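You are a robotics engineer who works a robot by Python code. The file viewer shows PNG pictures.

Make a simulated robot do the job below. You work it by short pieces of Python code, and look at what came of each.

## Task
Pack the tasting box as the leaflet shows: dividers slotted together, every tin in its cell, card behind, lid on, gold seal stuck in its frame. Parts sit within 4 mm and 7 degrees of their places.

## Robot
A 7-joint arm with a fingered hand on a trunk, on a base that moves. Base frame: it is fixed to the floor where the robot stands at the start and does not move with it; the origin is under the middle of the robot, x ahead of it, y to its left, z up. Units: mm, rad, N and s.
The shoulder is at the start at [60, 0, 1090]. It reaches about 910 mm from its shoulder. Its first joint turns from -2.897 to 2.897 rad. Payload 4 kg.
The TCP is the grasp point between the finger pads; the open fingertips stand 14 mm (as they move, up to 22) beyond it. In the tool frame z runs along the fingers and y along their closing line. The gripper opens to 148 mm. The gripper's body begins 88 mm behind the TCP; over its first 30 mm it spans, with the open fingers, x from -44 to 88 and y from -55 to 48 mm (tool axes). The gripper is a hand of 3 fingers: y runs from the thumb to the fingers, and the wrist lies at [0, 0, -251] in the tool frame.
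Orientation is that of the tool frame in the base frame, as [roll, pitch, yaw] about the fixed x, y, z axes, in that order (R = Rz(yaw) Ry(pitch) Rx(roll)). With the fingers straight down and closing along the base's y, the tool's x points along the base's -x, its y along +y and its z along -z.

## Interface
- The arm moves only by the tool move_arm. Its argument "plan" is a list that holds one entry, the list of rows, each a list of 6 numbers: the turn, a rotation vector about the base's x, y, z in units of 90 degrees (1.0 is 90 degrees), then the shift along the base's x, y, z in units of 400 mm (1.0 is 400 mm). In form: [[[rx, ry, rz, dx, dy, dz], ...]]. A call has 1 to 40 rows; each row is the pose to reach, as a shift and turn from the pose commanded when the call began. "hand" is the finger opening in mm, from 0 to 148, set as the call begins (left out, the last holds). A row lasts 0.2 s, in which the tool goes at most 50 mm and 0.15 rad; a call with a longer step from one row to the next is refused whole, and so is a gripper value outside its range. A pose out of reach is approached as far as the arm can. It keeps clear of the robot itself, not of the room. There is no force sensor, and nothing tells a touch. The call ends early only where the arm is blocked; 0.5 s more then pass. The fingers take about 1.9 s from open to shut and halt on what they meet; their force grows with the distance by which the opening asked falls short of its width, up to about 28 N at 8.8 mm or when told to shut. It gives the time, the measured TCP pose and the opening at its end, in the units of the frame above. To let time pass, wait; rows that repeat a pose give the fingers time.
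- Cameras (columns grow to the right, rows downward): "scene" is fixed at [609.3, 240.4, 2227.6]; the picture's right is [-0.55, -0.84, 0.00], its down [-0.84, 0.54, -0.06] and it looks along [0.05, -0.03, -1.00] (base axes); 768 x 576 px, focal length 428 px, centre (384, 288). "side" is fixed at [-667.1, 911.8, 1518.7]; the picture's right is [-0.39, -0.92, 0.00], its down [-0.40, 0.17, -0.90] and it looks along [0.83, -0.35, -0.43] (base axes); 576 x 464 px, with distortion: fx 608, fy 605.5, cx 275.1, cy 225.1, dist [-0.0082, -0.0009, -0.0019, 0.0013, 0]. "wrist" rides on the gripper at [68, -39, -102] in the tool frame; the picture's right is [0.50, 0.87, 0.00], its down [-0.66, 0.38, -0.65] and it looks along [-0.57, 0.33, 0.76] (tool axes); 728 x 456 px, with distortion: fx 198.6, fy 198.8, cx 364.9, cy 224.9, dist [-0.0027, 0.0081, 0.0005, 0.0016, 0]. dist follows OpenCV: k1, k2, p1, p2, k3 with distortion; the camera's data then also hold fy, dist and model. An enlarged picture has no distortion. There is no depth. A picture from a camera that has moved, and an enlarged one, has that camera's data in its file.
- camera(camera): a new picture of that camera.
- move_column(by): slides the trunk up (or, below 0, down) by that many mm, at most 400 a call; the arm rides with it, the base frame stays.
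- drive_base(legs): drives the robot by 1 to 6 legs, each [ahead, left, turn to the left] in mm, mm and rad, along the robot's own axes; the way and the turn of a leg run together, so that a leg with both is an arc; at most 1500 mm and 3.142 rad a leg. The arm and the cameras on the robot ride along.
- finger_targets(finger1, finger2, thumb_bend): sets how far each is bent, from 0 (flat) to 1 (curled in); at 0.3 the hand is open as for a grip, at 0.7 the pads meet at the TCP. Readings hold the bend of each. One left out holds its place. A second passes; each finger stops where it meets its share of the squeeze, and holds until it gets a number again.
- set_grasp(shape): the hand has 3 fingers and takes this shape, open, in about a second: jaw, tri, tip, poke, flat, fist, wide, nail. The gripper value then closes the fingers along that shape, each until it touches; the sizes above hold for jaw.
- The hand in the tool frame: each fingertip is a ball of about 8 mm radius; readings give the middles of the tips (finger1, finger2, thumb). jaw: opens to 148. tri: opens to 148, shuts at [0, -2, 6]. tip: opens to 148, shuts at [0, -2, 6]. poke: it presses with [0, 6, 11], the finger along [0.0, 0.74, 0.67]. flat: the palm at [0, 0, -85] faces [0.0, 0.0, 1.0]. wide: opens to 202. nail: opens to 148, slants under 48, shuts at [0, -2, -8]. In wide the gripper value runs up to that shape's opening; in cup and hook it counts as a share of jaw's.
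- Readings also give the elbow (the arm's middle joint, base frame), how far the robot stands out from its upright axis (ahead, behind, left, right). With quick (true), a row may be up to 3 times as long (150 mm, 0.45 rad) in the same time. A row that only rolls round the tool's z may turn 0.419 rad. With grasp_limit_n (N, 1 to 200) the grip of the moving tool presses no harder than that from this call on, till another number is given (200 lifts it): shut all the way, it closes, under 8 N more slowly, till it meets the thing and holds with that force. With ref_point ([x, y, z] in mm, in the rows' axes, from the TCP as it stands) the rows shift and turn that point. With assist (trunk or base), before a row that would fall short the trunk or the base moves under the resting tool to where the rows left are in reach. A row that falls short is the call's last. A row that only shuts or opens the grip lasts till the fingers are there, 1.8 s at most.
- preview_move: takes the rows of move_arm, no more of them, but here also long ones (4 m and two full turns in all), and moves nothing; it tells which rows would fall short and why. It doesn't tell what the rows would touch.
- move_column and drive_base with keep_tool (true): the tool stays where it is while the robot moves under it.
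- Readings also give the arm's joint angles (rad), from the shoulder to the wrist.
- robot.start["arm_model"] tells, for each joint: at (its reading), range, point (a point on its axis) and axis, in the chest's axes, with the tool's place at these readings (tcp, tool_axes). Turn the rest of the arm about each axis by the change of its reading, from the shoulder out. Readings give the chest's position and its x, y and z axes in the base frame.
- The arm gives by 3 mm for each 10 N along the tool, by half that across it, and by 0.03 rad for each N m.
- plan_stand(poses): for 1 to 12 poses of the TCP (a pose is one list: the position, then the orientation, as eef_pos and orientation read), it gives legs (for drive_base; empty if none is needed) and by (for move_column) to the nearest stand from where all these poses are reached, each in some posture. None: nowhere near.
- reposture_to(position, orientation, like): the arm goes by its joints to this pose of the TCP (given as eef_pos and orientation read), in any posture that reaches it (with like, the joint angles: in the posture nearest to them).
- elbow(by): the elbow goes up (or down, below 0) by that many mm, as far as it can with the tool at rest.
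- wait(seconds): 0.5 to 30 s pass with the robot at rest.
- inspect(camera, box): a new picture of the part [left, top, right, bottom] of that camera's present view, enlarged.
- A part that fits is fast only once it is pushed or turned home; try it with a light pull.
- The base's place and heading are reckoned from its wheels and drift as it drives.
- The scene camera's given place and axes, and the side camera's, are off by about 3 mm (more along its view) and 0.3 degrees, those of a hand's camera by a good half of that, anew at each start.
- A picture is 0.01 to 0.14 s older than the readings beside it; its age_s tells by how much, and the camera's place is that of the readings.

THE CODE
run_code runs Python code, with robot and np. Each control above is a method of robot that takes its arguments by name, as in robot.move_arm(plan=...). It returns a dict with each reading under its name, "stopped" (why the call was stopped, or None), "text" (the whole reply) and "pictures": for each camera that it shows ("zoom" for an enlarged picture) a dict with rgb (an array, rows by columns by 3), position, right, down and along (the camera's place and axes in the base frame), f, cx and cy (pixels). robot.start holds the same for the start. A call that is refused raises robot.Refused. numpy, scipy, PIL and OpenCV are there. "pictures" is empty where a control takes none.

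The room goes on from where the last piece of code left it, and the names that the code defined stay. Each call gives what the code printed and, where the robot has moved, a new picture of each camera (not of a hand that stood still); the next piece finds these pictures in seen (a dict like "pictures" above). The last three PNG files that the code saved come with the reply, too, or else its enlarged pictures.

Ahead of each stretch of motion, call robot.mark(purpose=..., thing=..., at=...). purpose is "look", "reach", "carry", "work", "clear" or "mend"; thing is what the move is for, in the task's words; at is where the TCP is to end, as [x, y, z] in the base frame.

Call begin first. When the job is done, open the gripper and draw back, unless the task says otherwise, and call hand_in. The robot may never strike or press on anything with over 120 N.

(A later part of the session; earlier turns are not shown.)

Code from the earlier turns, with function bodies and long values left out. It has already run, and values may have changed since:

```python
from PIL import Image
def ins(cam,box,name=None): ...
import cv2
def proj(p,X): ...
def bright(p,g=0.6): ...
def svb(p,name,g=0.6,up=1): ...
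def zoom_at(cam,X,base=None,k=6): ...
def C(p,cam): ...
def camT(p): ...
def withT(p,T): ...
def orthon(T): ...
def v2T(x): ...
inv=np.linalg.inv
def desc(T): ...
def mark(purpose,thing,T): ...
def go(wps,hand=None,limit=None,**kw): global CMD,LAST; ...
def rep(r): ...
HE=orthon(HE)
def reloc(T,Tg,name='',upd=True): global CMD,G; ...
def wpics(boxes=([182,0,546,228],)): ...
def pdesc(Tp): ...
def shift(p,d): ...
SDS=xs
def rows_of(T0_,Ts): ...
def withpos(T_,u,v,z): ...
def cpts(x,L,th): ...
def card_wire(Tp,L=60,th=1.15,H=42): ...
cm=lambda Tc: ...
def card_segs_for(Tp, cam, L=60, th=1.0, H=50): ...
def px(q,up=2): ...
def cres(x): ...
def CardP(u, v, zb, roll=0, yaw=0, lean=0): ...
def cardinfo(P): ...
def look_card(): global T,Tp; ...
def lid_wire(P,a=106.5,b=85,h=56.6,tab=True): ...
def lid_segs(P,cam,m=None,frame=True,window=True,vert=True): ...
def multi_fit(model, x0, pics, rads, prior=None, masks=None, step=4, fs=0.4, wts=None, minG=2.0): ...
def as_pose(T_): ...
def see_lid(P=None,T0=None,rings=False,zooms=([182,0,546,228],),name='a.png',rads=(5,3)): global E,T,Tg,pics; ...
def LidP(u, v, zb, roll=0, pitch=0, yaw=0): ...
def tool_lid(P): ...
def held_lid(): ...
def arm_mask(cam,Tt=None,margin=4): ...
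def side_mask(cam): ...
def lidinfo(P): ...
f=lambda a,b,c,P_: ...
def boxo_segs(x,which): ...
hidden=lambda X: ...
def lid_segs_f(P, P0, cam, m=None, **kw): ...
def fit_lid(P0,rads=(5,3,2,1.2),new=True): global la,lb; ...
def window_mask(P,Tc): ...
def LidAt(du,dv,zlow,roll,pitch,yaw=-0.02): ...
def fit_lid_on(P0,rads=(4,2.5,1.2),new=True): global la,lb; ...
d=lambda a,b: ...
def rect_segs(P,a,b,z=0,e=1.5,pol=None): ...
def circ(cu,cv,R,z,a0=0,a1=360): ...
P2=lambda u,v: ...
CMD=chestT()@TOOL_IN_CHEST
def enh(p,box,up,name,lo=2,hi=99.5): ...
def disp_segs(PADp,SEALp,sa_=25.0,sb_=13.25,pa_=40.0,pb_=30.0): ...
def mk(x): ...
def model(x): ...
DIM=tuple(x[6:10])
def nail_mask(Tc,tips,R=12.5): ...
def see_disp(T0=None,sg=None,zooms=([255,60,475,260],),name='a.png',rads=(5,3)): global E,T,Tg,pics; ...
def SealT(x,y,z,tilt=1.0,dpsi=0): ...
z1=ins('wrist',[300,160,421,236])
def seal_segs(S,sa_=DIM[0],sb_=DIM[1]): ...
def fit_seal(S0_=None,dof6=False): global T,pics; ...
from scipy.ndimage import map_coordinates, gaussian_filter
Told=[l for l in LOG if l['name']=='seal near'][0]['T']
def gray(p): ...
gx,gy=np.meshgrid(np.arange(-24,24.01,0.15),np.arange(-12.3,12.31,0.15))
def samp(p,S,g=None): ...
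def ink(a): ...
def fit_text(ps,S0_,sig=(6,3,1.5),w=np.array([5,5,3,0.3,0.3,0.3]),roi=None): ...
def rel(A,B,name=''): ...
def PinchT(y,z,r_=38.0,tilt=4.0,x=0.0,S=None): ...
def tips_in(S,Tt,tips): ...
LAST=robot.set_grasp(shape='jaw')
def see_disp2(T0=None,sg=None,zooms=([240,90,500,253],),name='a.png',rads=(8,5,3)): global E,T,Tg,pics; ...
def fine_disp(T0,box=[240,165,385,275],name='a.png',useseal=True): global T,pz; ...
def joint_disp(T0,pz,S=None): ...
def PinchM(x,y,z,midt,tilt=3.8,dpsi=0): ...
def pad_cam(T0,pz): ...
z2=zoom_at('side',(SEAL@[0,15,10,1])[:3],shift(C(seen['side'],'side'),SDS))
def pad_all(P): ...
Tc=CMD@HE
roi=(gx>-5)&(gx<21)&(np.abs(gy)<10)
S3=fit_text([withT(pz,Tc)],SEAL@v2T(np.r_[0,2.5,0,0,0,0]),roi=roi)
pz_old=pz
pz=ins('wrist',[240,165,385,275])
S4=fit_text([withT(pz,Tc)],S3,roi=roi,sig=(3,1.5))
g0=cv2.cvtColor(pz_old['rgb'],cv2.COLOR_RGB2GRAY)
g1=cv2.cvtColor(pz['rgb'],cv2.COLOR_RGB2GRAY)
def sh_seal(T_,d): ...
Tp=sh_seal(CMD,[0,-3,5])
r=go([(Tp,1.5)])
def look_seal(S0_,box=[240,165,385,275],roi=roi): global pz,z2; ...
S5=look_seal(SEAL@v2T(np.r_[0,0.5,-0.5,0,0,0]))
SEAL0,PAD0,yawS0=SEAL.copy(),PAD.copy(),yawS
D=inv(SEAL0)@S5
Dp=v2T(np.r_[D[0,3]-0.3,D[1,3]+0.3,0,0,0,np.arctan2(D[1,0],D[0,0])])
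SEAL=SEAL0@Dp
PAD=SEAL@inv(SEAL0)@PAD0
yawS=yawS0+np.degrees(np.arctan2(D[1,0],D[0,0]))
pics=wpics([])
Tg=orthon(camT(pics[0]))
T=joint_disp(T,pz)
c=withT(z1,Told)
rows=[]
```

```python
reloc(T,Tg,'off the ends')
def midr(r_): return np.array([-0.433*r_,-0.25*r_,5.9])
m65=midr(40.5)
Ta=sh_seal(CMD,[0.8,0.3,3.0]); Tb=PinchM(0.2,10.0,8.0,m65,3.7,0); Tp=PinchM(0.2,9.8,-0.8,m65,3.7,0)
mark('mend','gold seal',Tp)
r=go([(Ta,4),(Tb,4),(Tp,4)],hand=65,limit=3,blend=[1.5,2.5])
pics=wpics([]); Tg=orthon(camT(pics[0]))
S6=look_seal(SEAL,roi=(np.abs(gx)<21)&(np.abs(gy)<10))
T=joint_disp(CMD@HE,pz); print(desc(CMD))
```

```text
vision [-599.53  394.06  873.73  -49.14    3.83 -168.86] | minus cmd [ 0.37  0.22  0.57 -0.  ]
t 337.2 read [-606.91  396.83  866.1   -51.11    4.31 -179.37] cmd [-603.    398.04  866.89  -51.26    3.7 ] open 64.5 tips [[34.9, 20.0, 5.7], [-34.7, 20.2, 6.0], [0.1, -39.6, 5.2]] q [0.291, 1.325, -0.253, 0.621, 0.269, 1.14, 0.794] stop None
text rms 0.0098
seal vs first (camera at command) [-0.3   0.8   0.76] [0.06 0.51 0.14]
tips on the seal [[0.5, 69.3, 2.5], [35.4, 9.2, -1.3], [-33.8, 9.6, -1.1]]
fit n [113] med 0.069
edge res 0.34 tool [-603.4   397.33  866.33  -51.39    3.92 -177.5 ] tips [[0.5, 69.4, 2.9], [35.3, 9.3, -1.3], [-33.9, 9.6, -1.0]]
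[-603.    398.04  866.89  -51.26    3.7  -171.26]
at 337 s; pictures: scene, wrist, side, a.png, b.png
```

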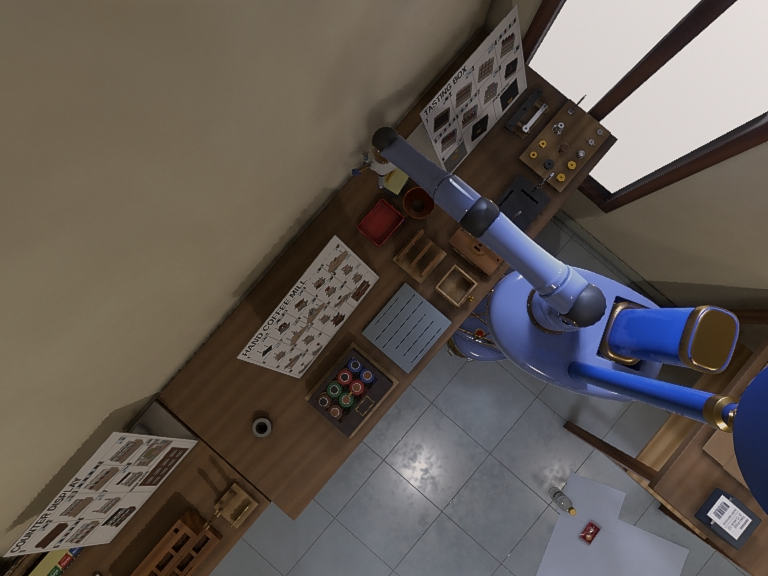

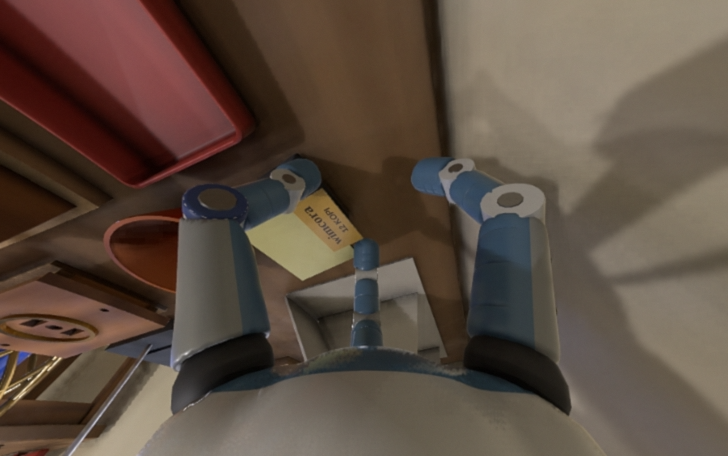

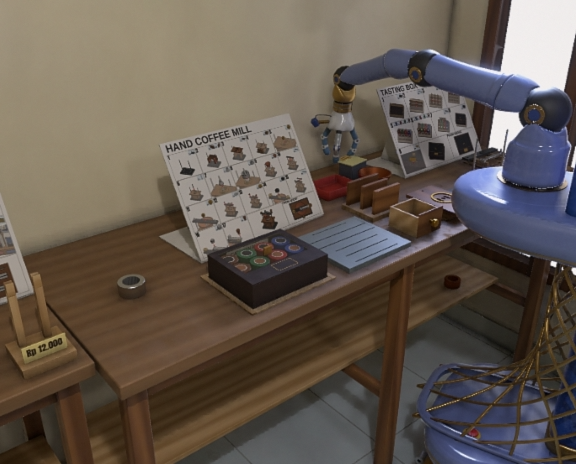

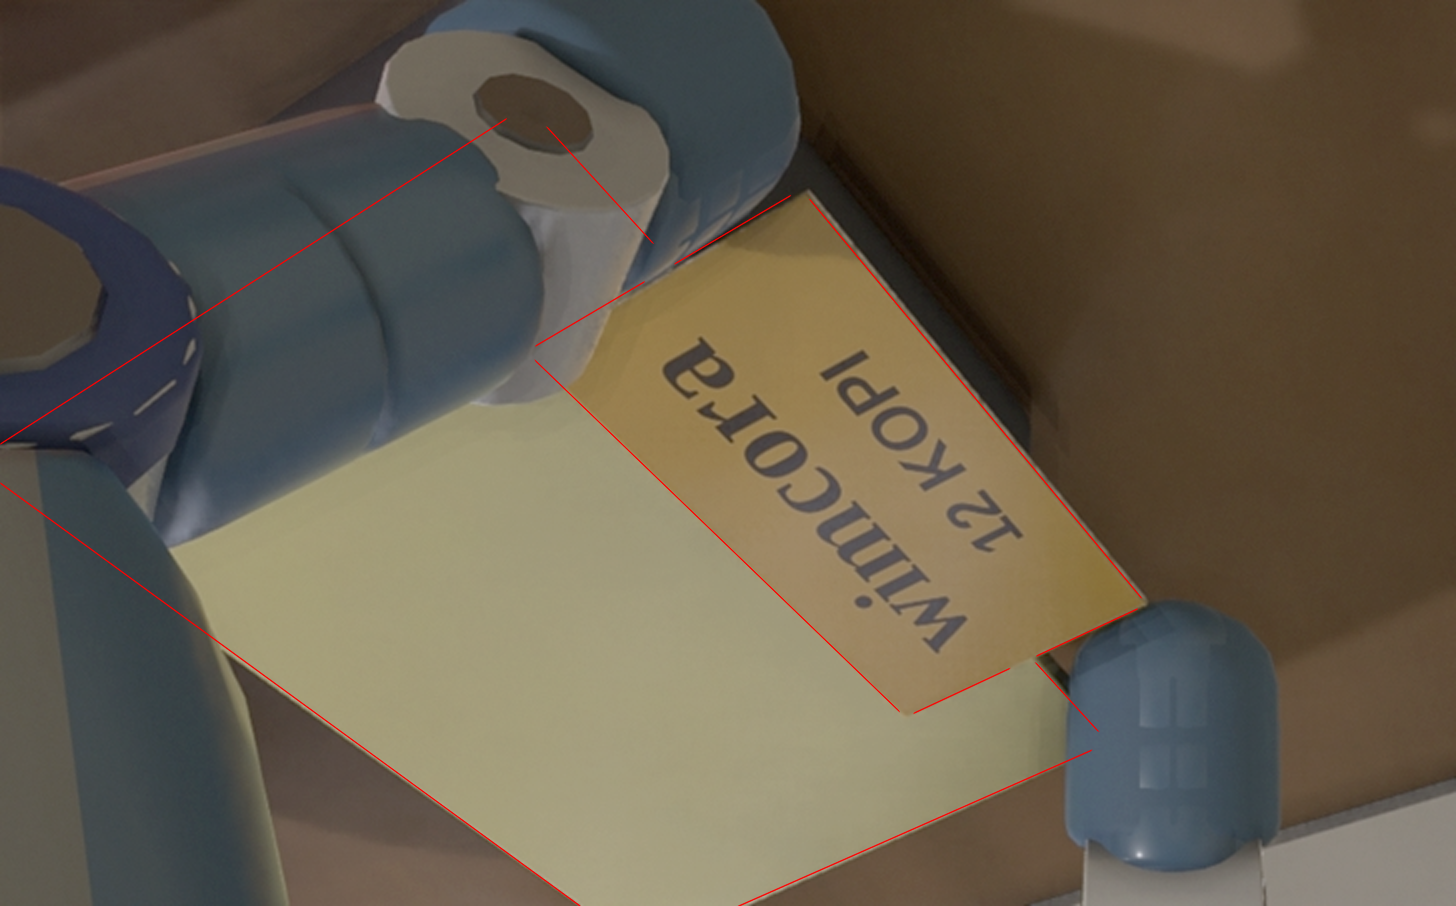

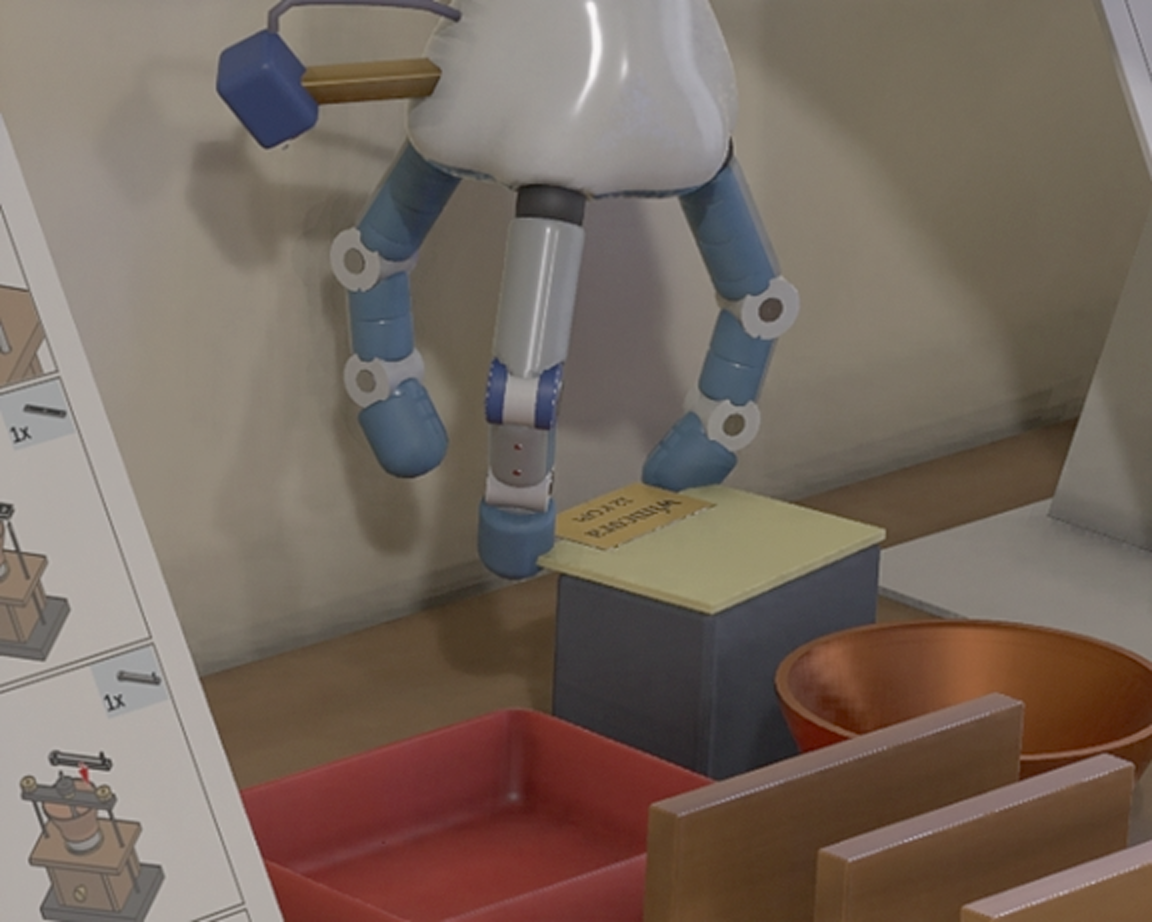

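```python
reloc(T,Tg,'beside ends 2')
Tp=sh_seal(CMD,[-0.5,-0.6,0])
Ts=[sh_seal(CMD,[-0.3,-0.1,0]),sh_seal(CMD,[-0.5,-0.4,0]),Tp,Tp]
r=robot.move_arm(plan=[rows_of(CMD,Ts)],hand=58.0,grasp_limit_n=3); LAST=r; CMD=Tp; rep(r)
S6=look_seal(SEAL,roi=(gx>-12)&(gx<21)&(np.abs(gy)<10))
```

```text
vision [-603.4   397.33  866.33  -51.39    3.92 -177.5 ] | minus cmd [-0.39 -0.72 -0.57 -0.13]
t 338.9 read [-606.95  395.94  865.22  -51.12    4.34 -179.96] cmd [-602.99  396.66  866.33  -51.39    3.92] open 57.5 tips [[29.8, 17.9, 5.9], [-31.1, 18.2, 6.1], [-0.9, -38.0, 6.4]] q [0.291, 1.321, -0.253, 0.634, 0.269, 1.133, 0.791] stop None
text rms 0.0102
seal vs first (camera at command) [-0.67 -0.07  0.27] [0.16 0.09 0.03]
tips on the seal [[1.4, 63.4, 1.9], [32.0, 10.8, -1.5], [-31.8, 9.1, -2.5]]
at 339 s; pictures: scene, wrist, side, a.png, b.png
```

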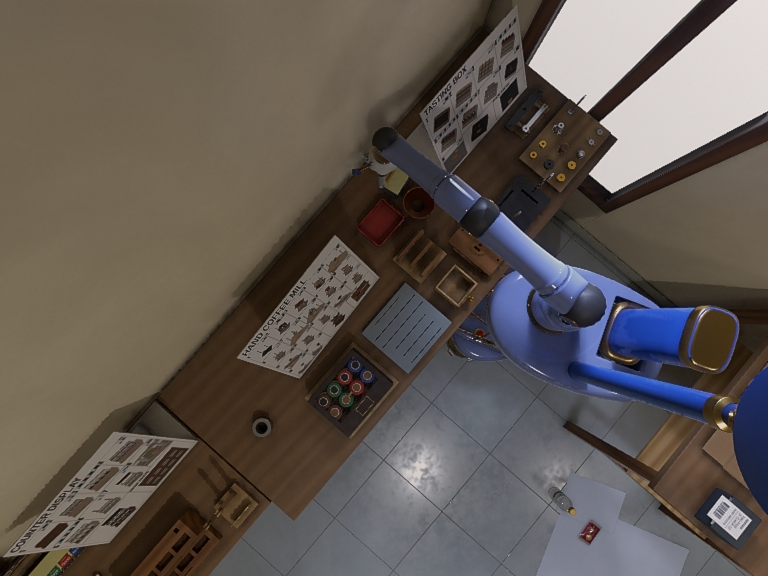

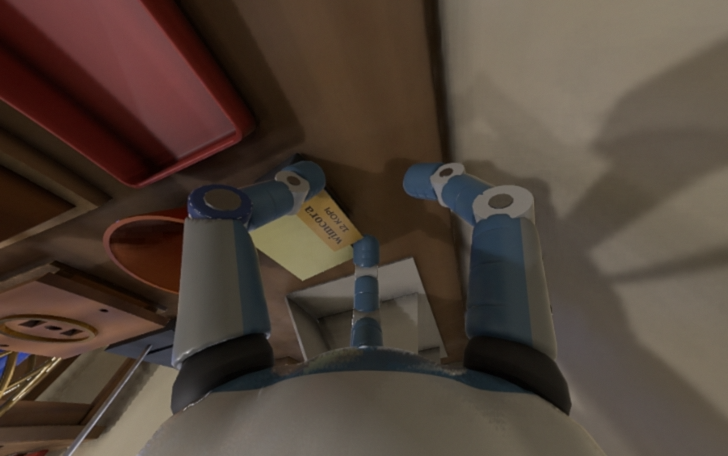

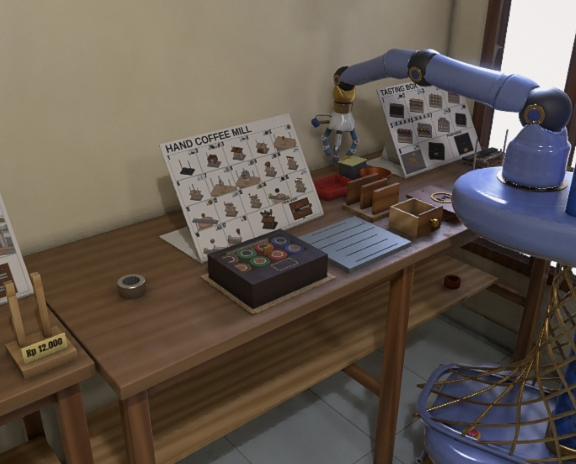

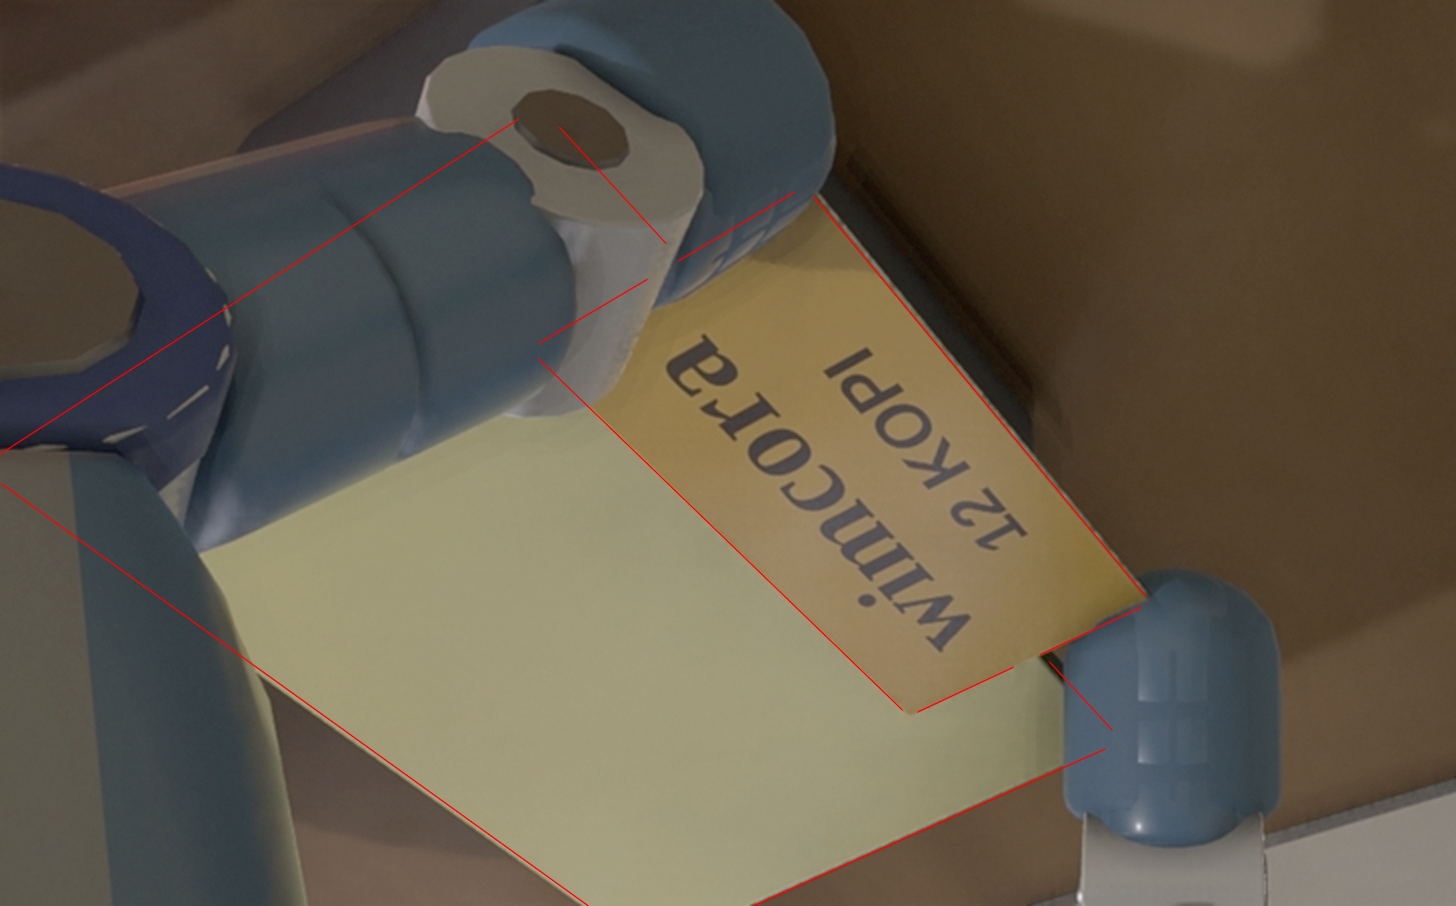

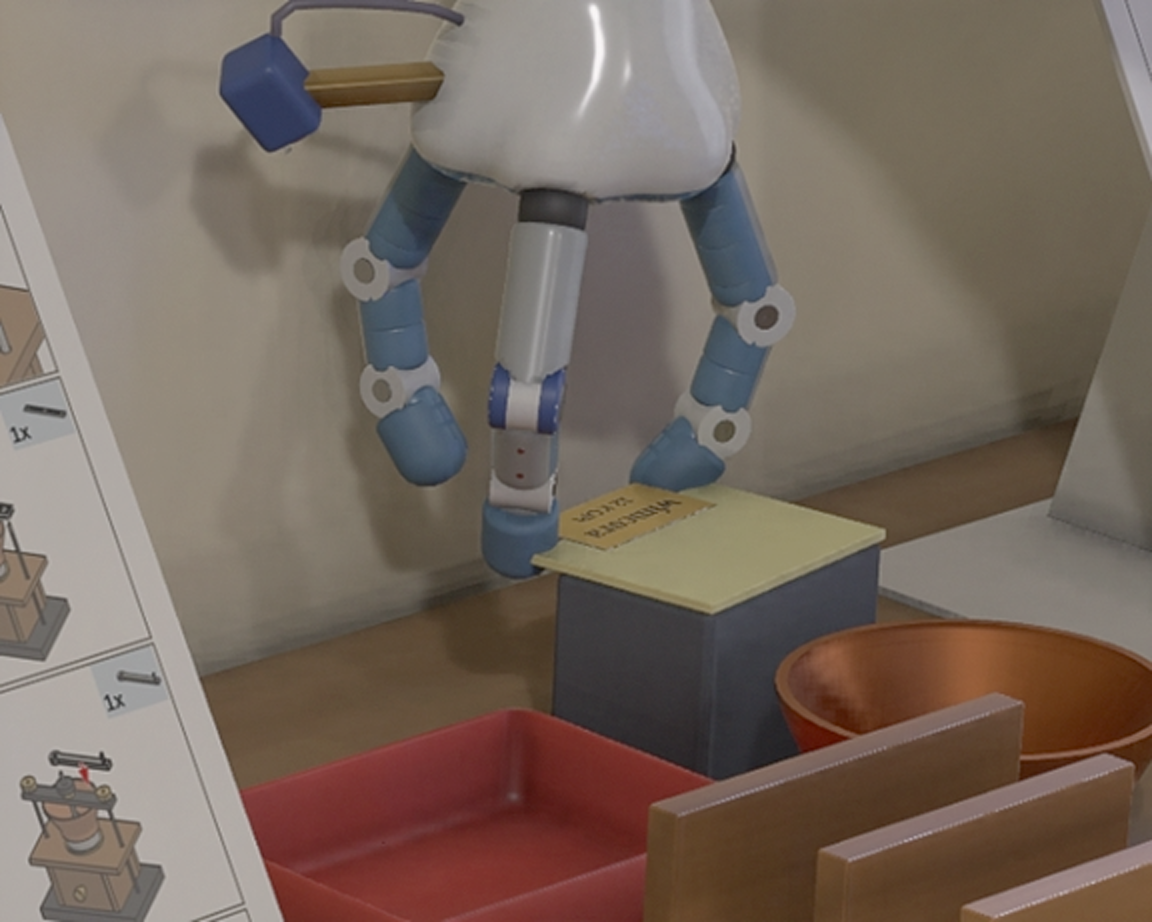

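```python
SH0=inv(CMD)@S6
Tp=sh_seal(CMD,[0,-1.0,3.5])
mark('work','gold seal',Tp)
r=go([(Tp,1.0)])
S7=look_seal(SEAL@v2T(np.r_[-0.6,-0.5,1.7,0,0,0]),roi=(gx>-12)&(gx<21)&(np.abs(gy)<10))
```

```text
t 340.0 read [-607.3   396.99  870.02  -51.12    4.34 -179.96] cmd [-603.15  395.67  869.83  -51.39    3.92] open 57.5 tips [[29.8, 17.9, 5.9], [-31.1, 18.2, 6.1], [-0.9, -38.0, 6.4]] q [0.29, 1.311, -0.253, 0.641, 0.269, 1.136, 0.791] stop None
text rms 0.0286
seal vs first (camera at command) [-0.71 -0.7  -0.61] [ 0.03  0.29 -0.01]
tips on the seal [[1.4, 63.0, 6.4], [32.0, 10.5, 3.0], [-31.8, 8.7, 1.8]]
at 340 s; pictures: scene, wrist, side, a.png, b.png
```

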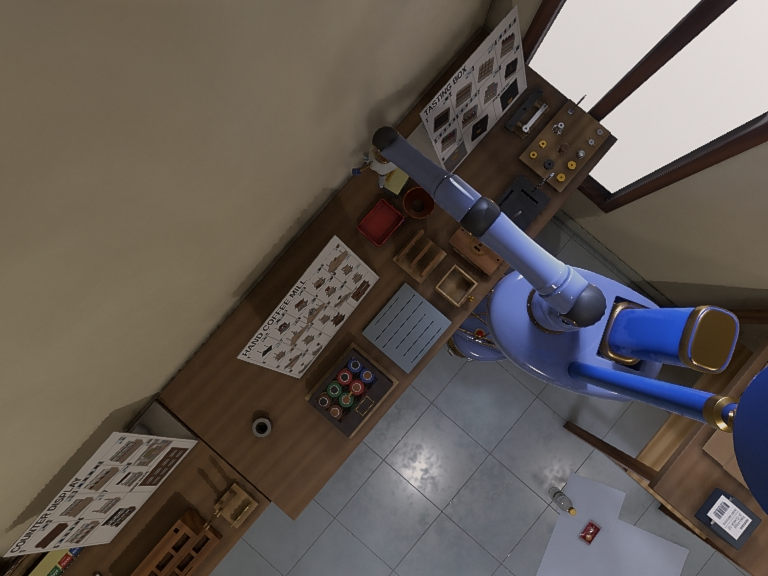

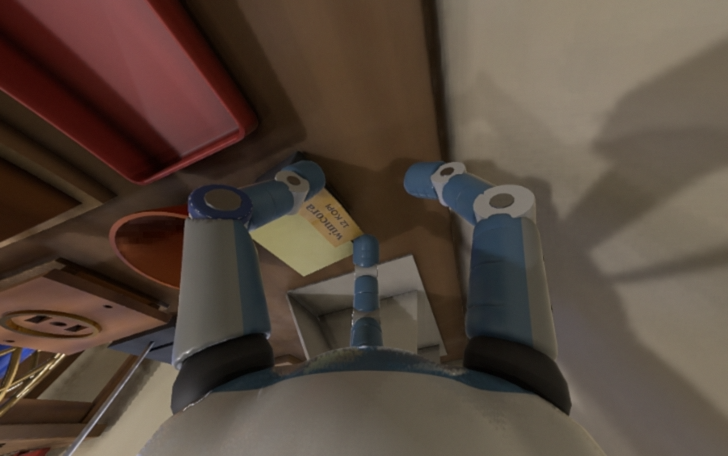

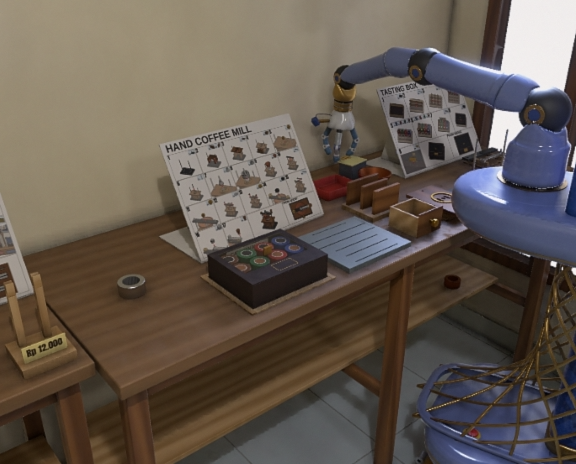

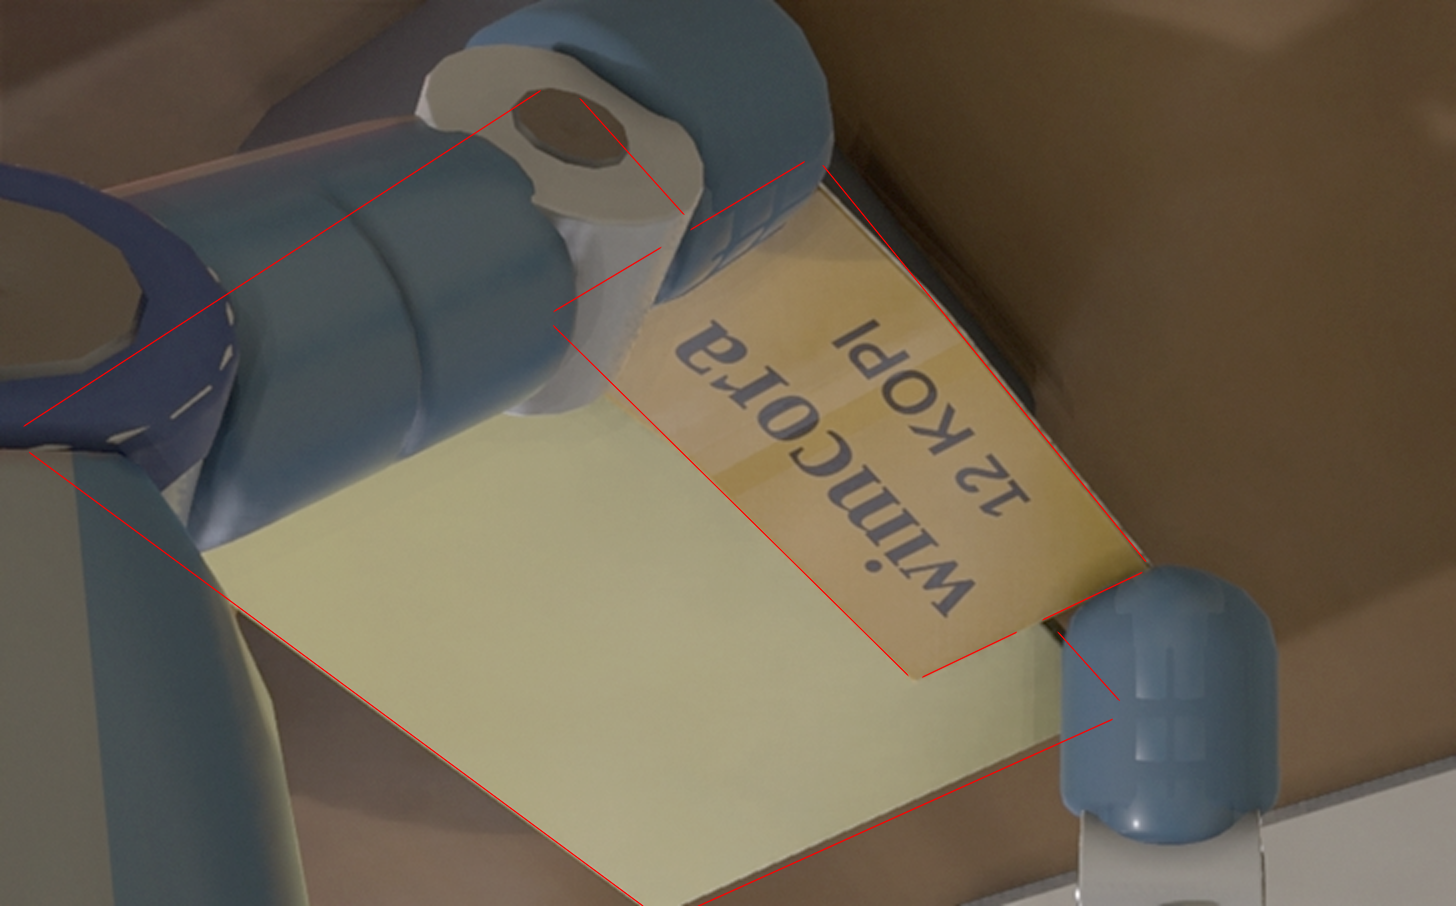

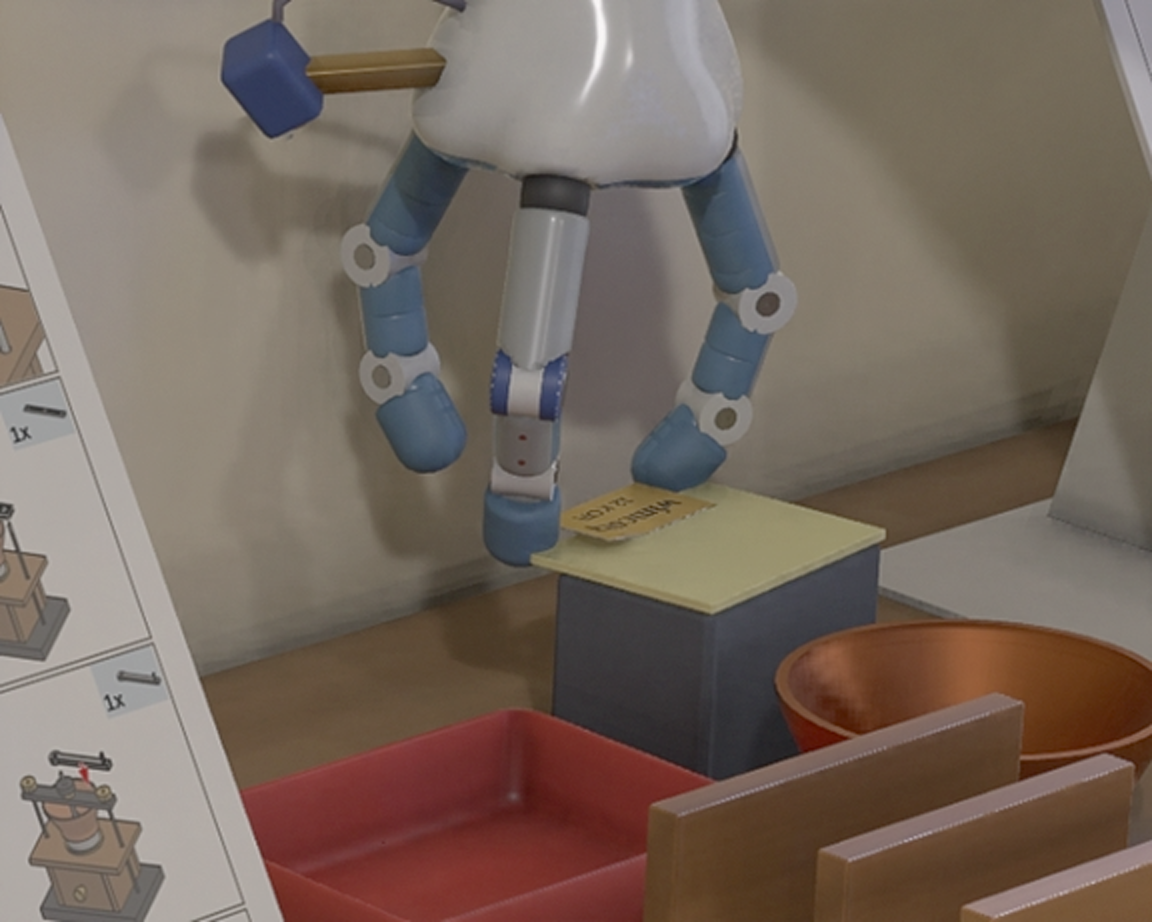

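```python
pz6=ins('wrist',[280,168,401,244]); svb(pz6,'a.png',0.7,2)
a=bright(z2,0.7)[225:300,250:380]; Image.fromarray(cv2.resize(a,None,fx=10,fy=10,interpolation=cv2.INTER_CUBIC)).save('b.png')
z3=zoom_at('scene',(SEAL@[0,0,0,1])[:3]); svb(z3,'c.png',0.7,2)
```

```text
at 340 s; pictures: a.png, b.png, c.png
```

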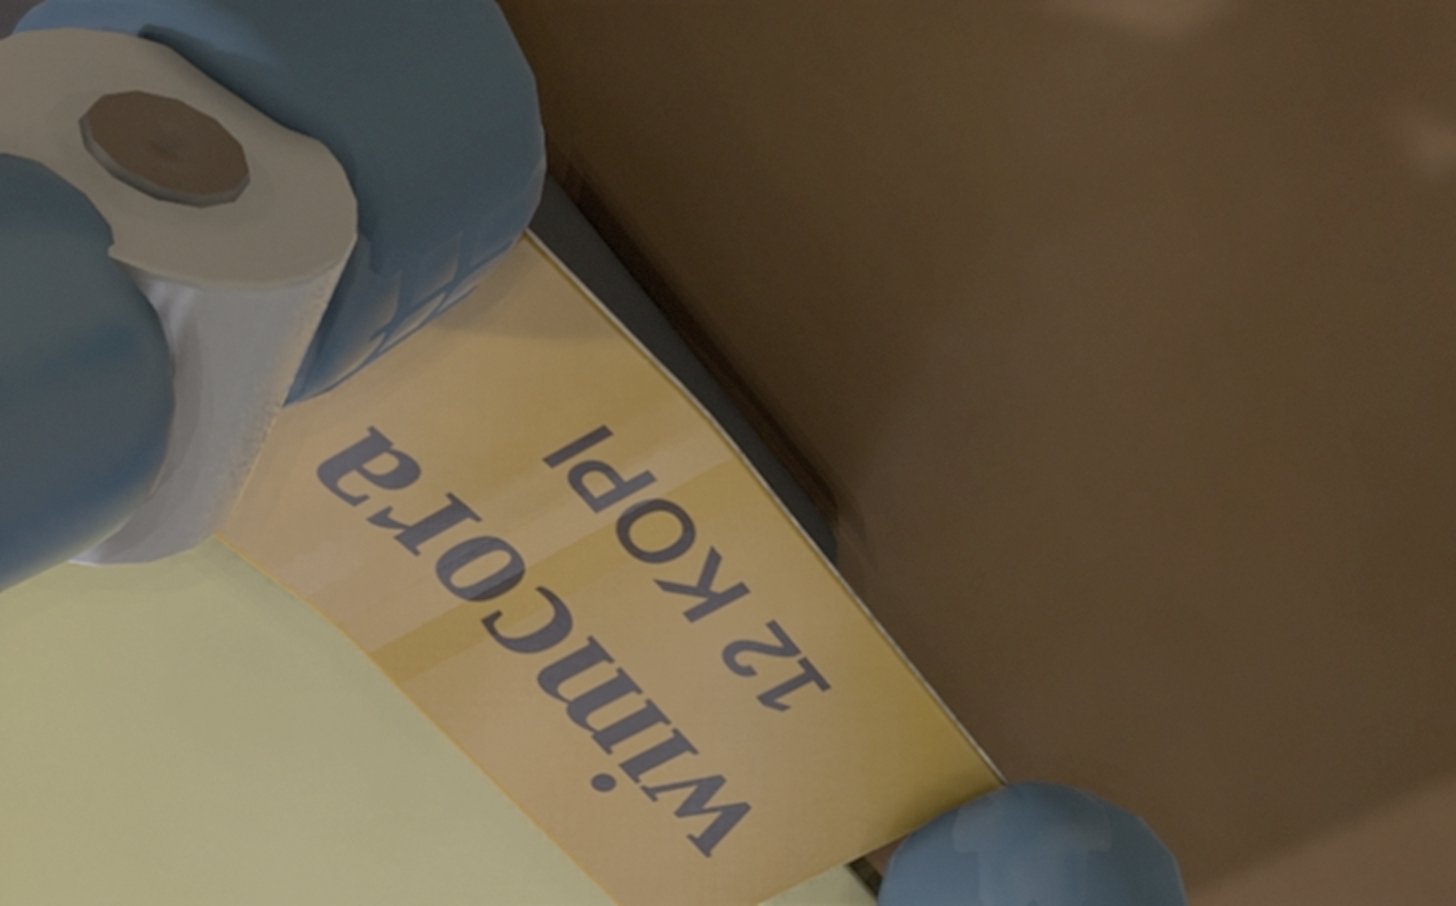

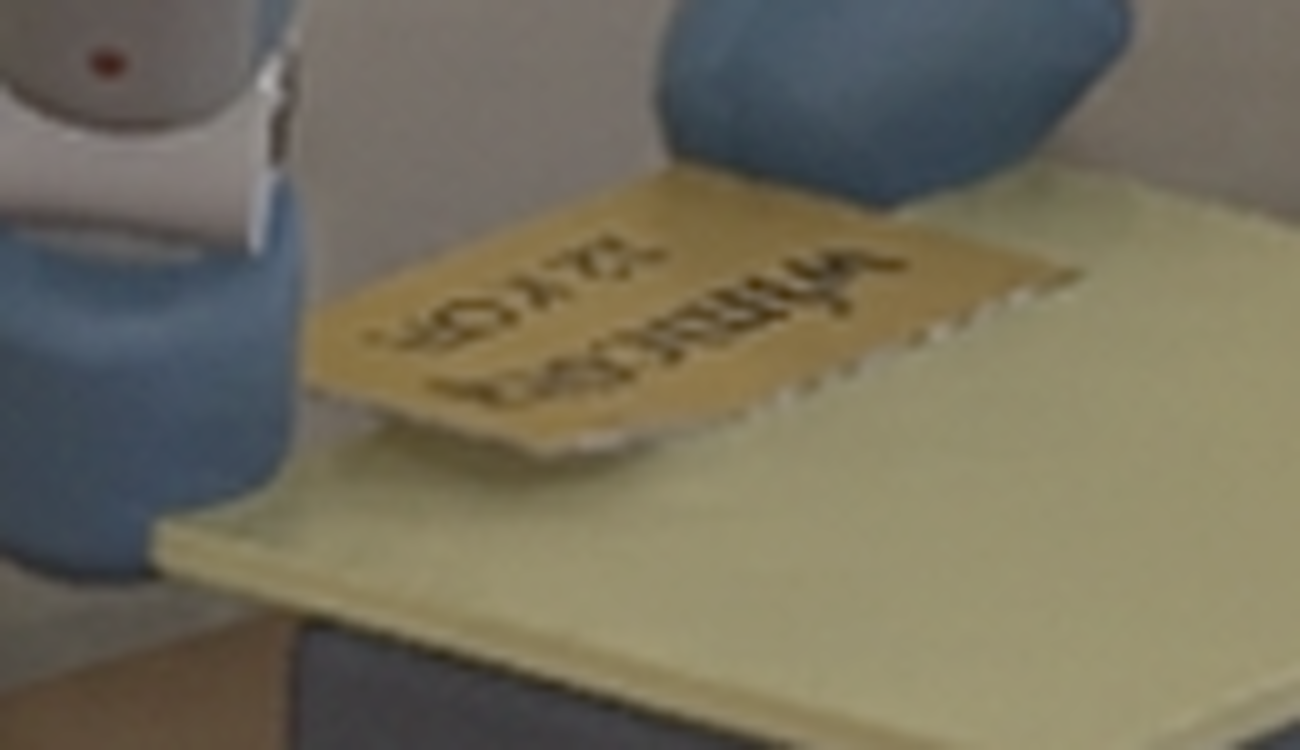

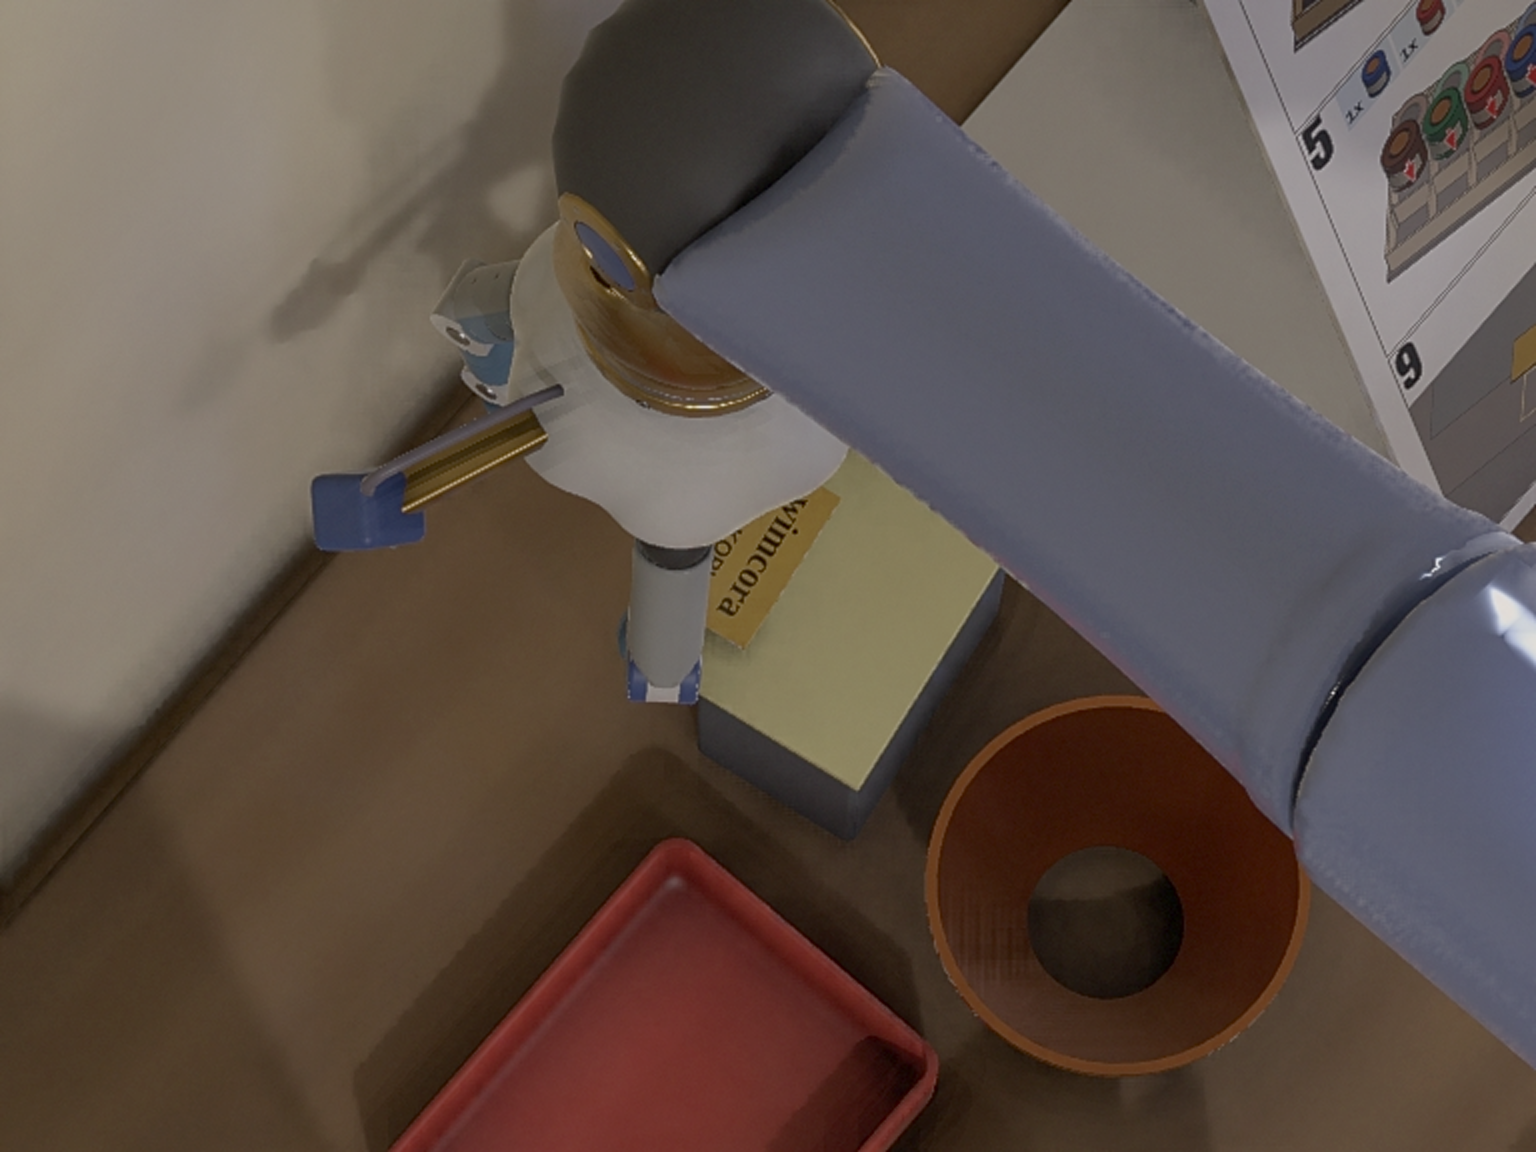

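```python
def profile(p,Tc,S,y0,xs=np.arange(-24,25,2.0),zr=(-3,9)):
    c=withT(p,Tc); im=gaussian_filter(p['rgb'].astype(float),(0.7,0.7,0)); out=[]
    f=(im[...,0]-im[...,1])/(im.sum(2)+10) if y0<0 else im[...,0]
    for x_ in xs:
        zs=np.arange(zr[0],zr[1],0.05); X=np.array([(S@[x_,y0,z_,1])[:3] for z_ in zs]); q=proj(c,X)
        v=map_coordinates(f,[q[:,1],q[:,0]],order=1,mode='nearest'); g=np.gradient(gaussian_filter(v,3))*(1 if y0>0 else -1)
        out.append((float(x_),round(float(zs[np.argmax(g)]),1)))
    return out
Sc=S7.copy(); 
roiR=(gx>2)&(gx<21)&(np.abs(gy)<10)
Sr=fit_text([withT(pz6,CMD@HE),withT(pz,CMD@HE)],S7,roi=roiR,w=np.array([5,5,3,0.005,0.005,0.1]),sig=(3,1.5)); rel(SEAL,Sr,'right part')
print(profile(pz6,CMD@HE,Sr,13.4)); print(profile(pz,CMD@HE,Sr,-13.4))
roiL=(gx<-9)&(gx>-20.5)&(np.abs(gy)<10)
Sl=fit_text([withT(pz6,CMD@HE)],Sr@v2T(np.r_[0,0,-1.6,0,0.2,0]),roi=roiL,w=np.array([5,5,3,0.02,0.3,0.1]),sig=(4,2,1.5)); rel(Sr,Sl,'left part vs right')
print('tips',tips_in(Sr,CMD,LAST['fingertips']))
```

```text
text rms 0.0103
right part [-0.83 -0.61 -0.44] [0.21 0.26 0.05]
[(-24.0, 3.4), (-22.0, 1.7), (-20.0, 1.2), (-18.0, 0.8), (-16.0, 0.4), (-14.0, -0.0), (-12.0, -0.4), (-10.0, -0.9), (-8.0, -1.2), (-6.0, -1.3), (-4.0, -1.3), (-2.0, -1.3), (0.0, -1.2), (2.0, -1.2), (4.0, -1.2), (6.0, -1.1), (8.0, -1.2), (10.0, -1.1), (12.0, -1.1), (14.0, -1.1), (16.0, -1.1), (18.0, -1.1), (20.0, -1.1), (22.0, -1.0), (24.0, -1.2)]
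[(-24.0, 1.5), (-22.0, 0.1), (-20.0, 3.9), (-18.0, 2.5), (-16.0, 1.9), (-14.0, 1.4), (-12.0, 0.9), (-10.0, 0.5), (-8.0, 0.2), (-6.0, 0.0), (-4.0, -0.0), (-2.0, 0.1), (0.0, 0.2), (2.0, 0.2), (4.0, 0.2), (6.0, 0.3), (8.0, 0.2), (10.0, 0.2), (12.0, 0.3), (14.0, 0.2), (16.0, 0.2), (18.0, 0.2), (20.0, 0.2), (22.0, 0.2), (24.0, 0.3)]
text rms 0.0125
left part vs right [ 0.09 -0.36 -2.6 ] [-0.21 12.98 -0.2 ]
tips [[1.5, 63.0, 6.0], [32.1, 10.4, 2.8], [-31.6, 8.7, 1.6]]
at 340 s; pictures: none, as the robot has not moved
```

```python
T=CMD@HE; T=SEAL@inv(Sr)@T   # hand relative to the stuck part
print('tool',desc(T@inv(HE)),'cmd',desc(CMD))
CMD=withpos(CMD,(T@inv(HE))[:3,3]) if False else CMD
OFF=(T@inv(HE))[:3,3]-CMD[:3,3]; CMD=CMD.copy(); CMD[:3,3]+=OFF; print(tips_in(SEAL,CMD,LAST['fingertips']))
wps=[(sh_seal(CMD,d),1.6) for d in ([1.9,0,3.1],[3.8,0,5.7],[6.3,-0.5,7.9])]
mark('work','gold seal',wps[-1][0])
r=go(wps,blend=1.5)
def look_flap(box=[250,160,395,251]):
    global pz,z2,Sr
    Tc=CMD@HE; pz=ins('wrist',box)
    Sr=fit_text([withT(pz,Tc)],SEAL,roi=roiR,w=np.array([5,5,3,0.005,0.005,0.1])); rel(SEAL,Sr,'stuck part (camera at command)'); print('tips',tips_in(Sr,CMD,LAST['fingertips']))
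    svb(pz,'a.png',0.7,2)
    z2=zoom_at('side',(SEAL@[0,5,10,1])[:3],shift(C(seen['side'],'side'),SDS)); a=bright(z2,0.7)[130:330,170:450]; Image.fromarray(cv2.resize(a,None,fx=5,fy=5,interpolation=cv2.INTER_CUBIC)).save('b.png')
look_flap()
```

```text
tool [-603.85  396.43  870.16  -51.42    3.75  178.22] cmd [-603.15  395.67  869.83  -51.39    3.92 -177.5 ]
[[1.5, 63.0, 6.1], [32.1, 10.5, 2.6], [-31.7, 8.7, 1.7]]
t 342.3 read [-611.55  394.55  876.72  -51.17    4.26 -179.9 ] cmd [-610.15  396.9   878.06  -51.39    3.92] open 55.9 tips [[32.3, 19.0, 6.0], [-32.0, 18.6, 6.6], [-0.5, -37.4, 7.2]] q [0.3, 1.3, -0.253, 0.641, 0.269, 1.148, 0.782] stop None
text rms 0.0086
stuck part (camera at command) [0.58 0.49 0.37] [ 0.27  0.09 -0.03]
tips [[6.9, 64.8, 13.5], [38.6, 9.0, 9.6], [-25.6, 8.4, 8.4]]
at 342 s; pictures: scene, wrist, side, a.png, b.png
```

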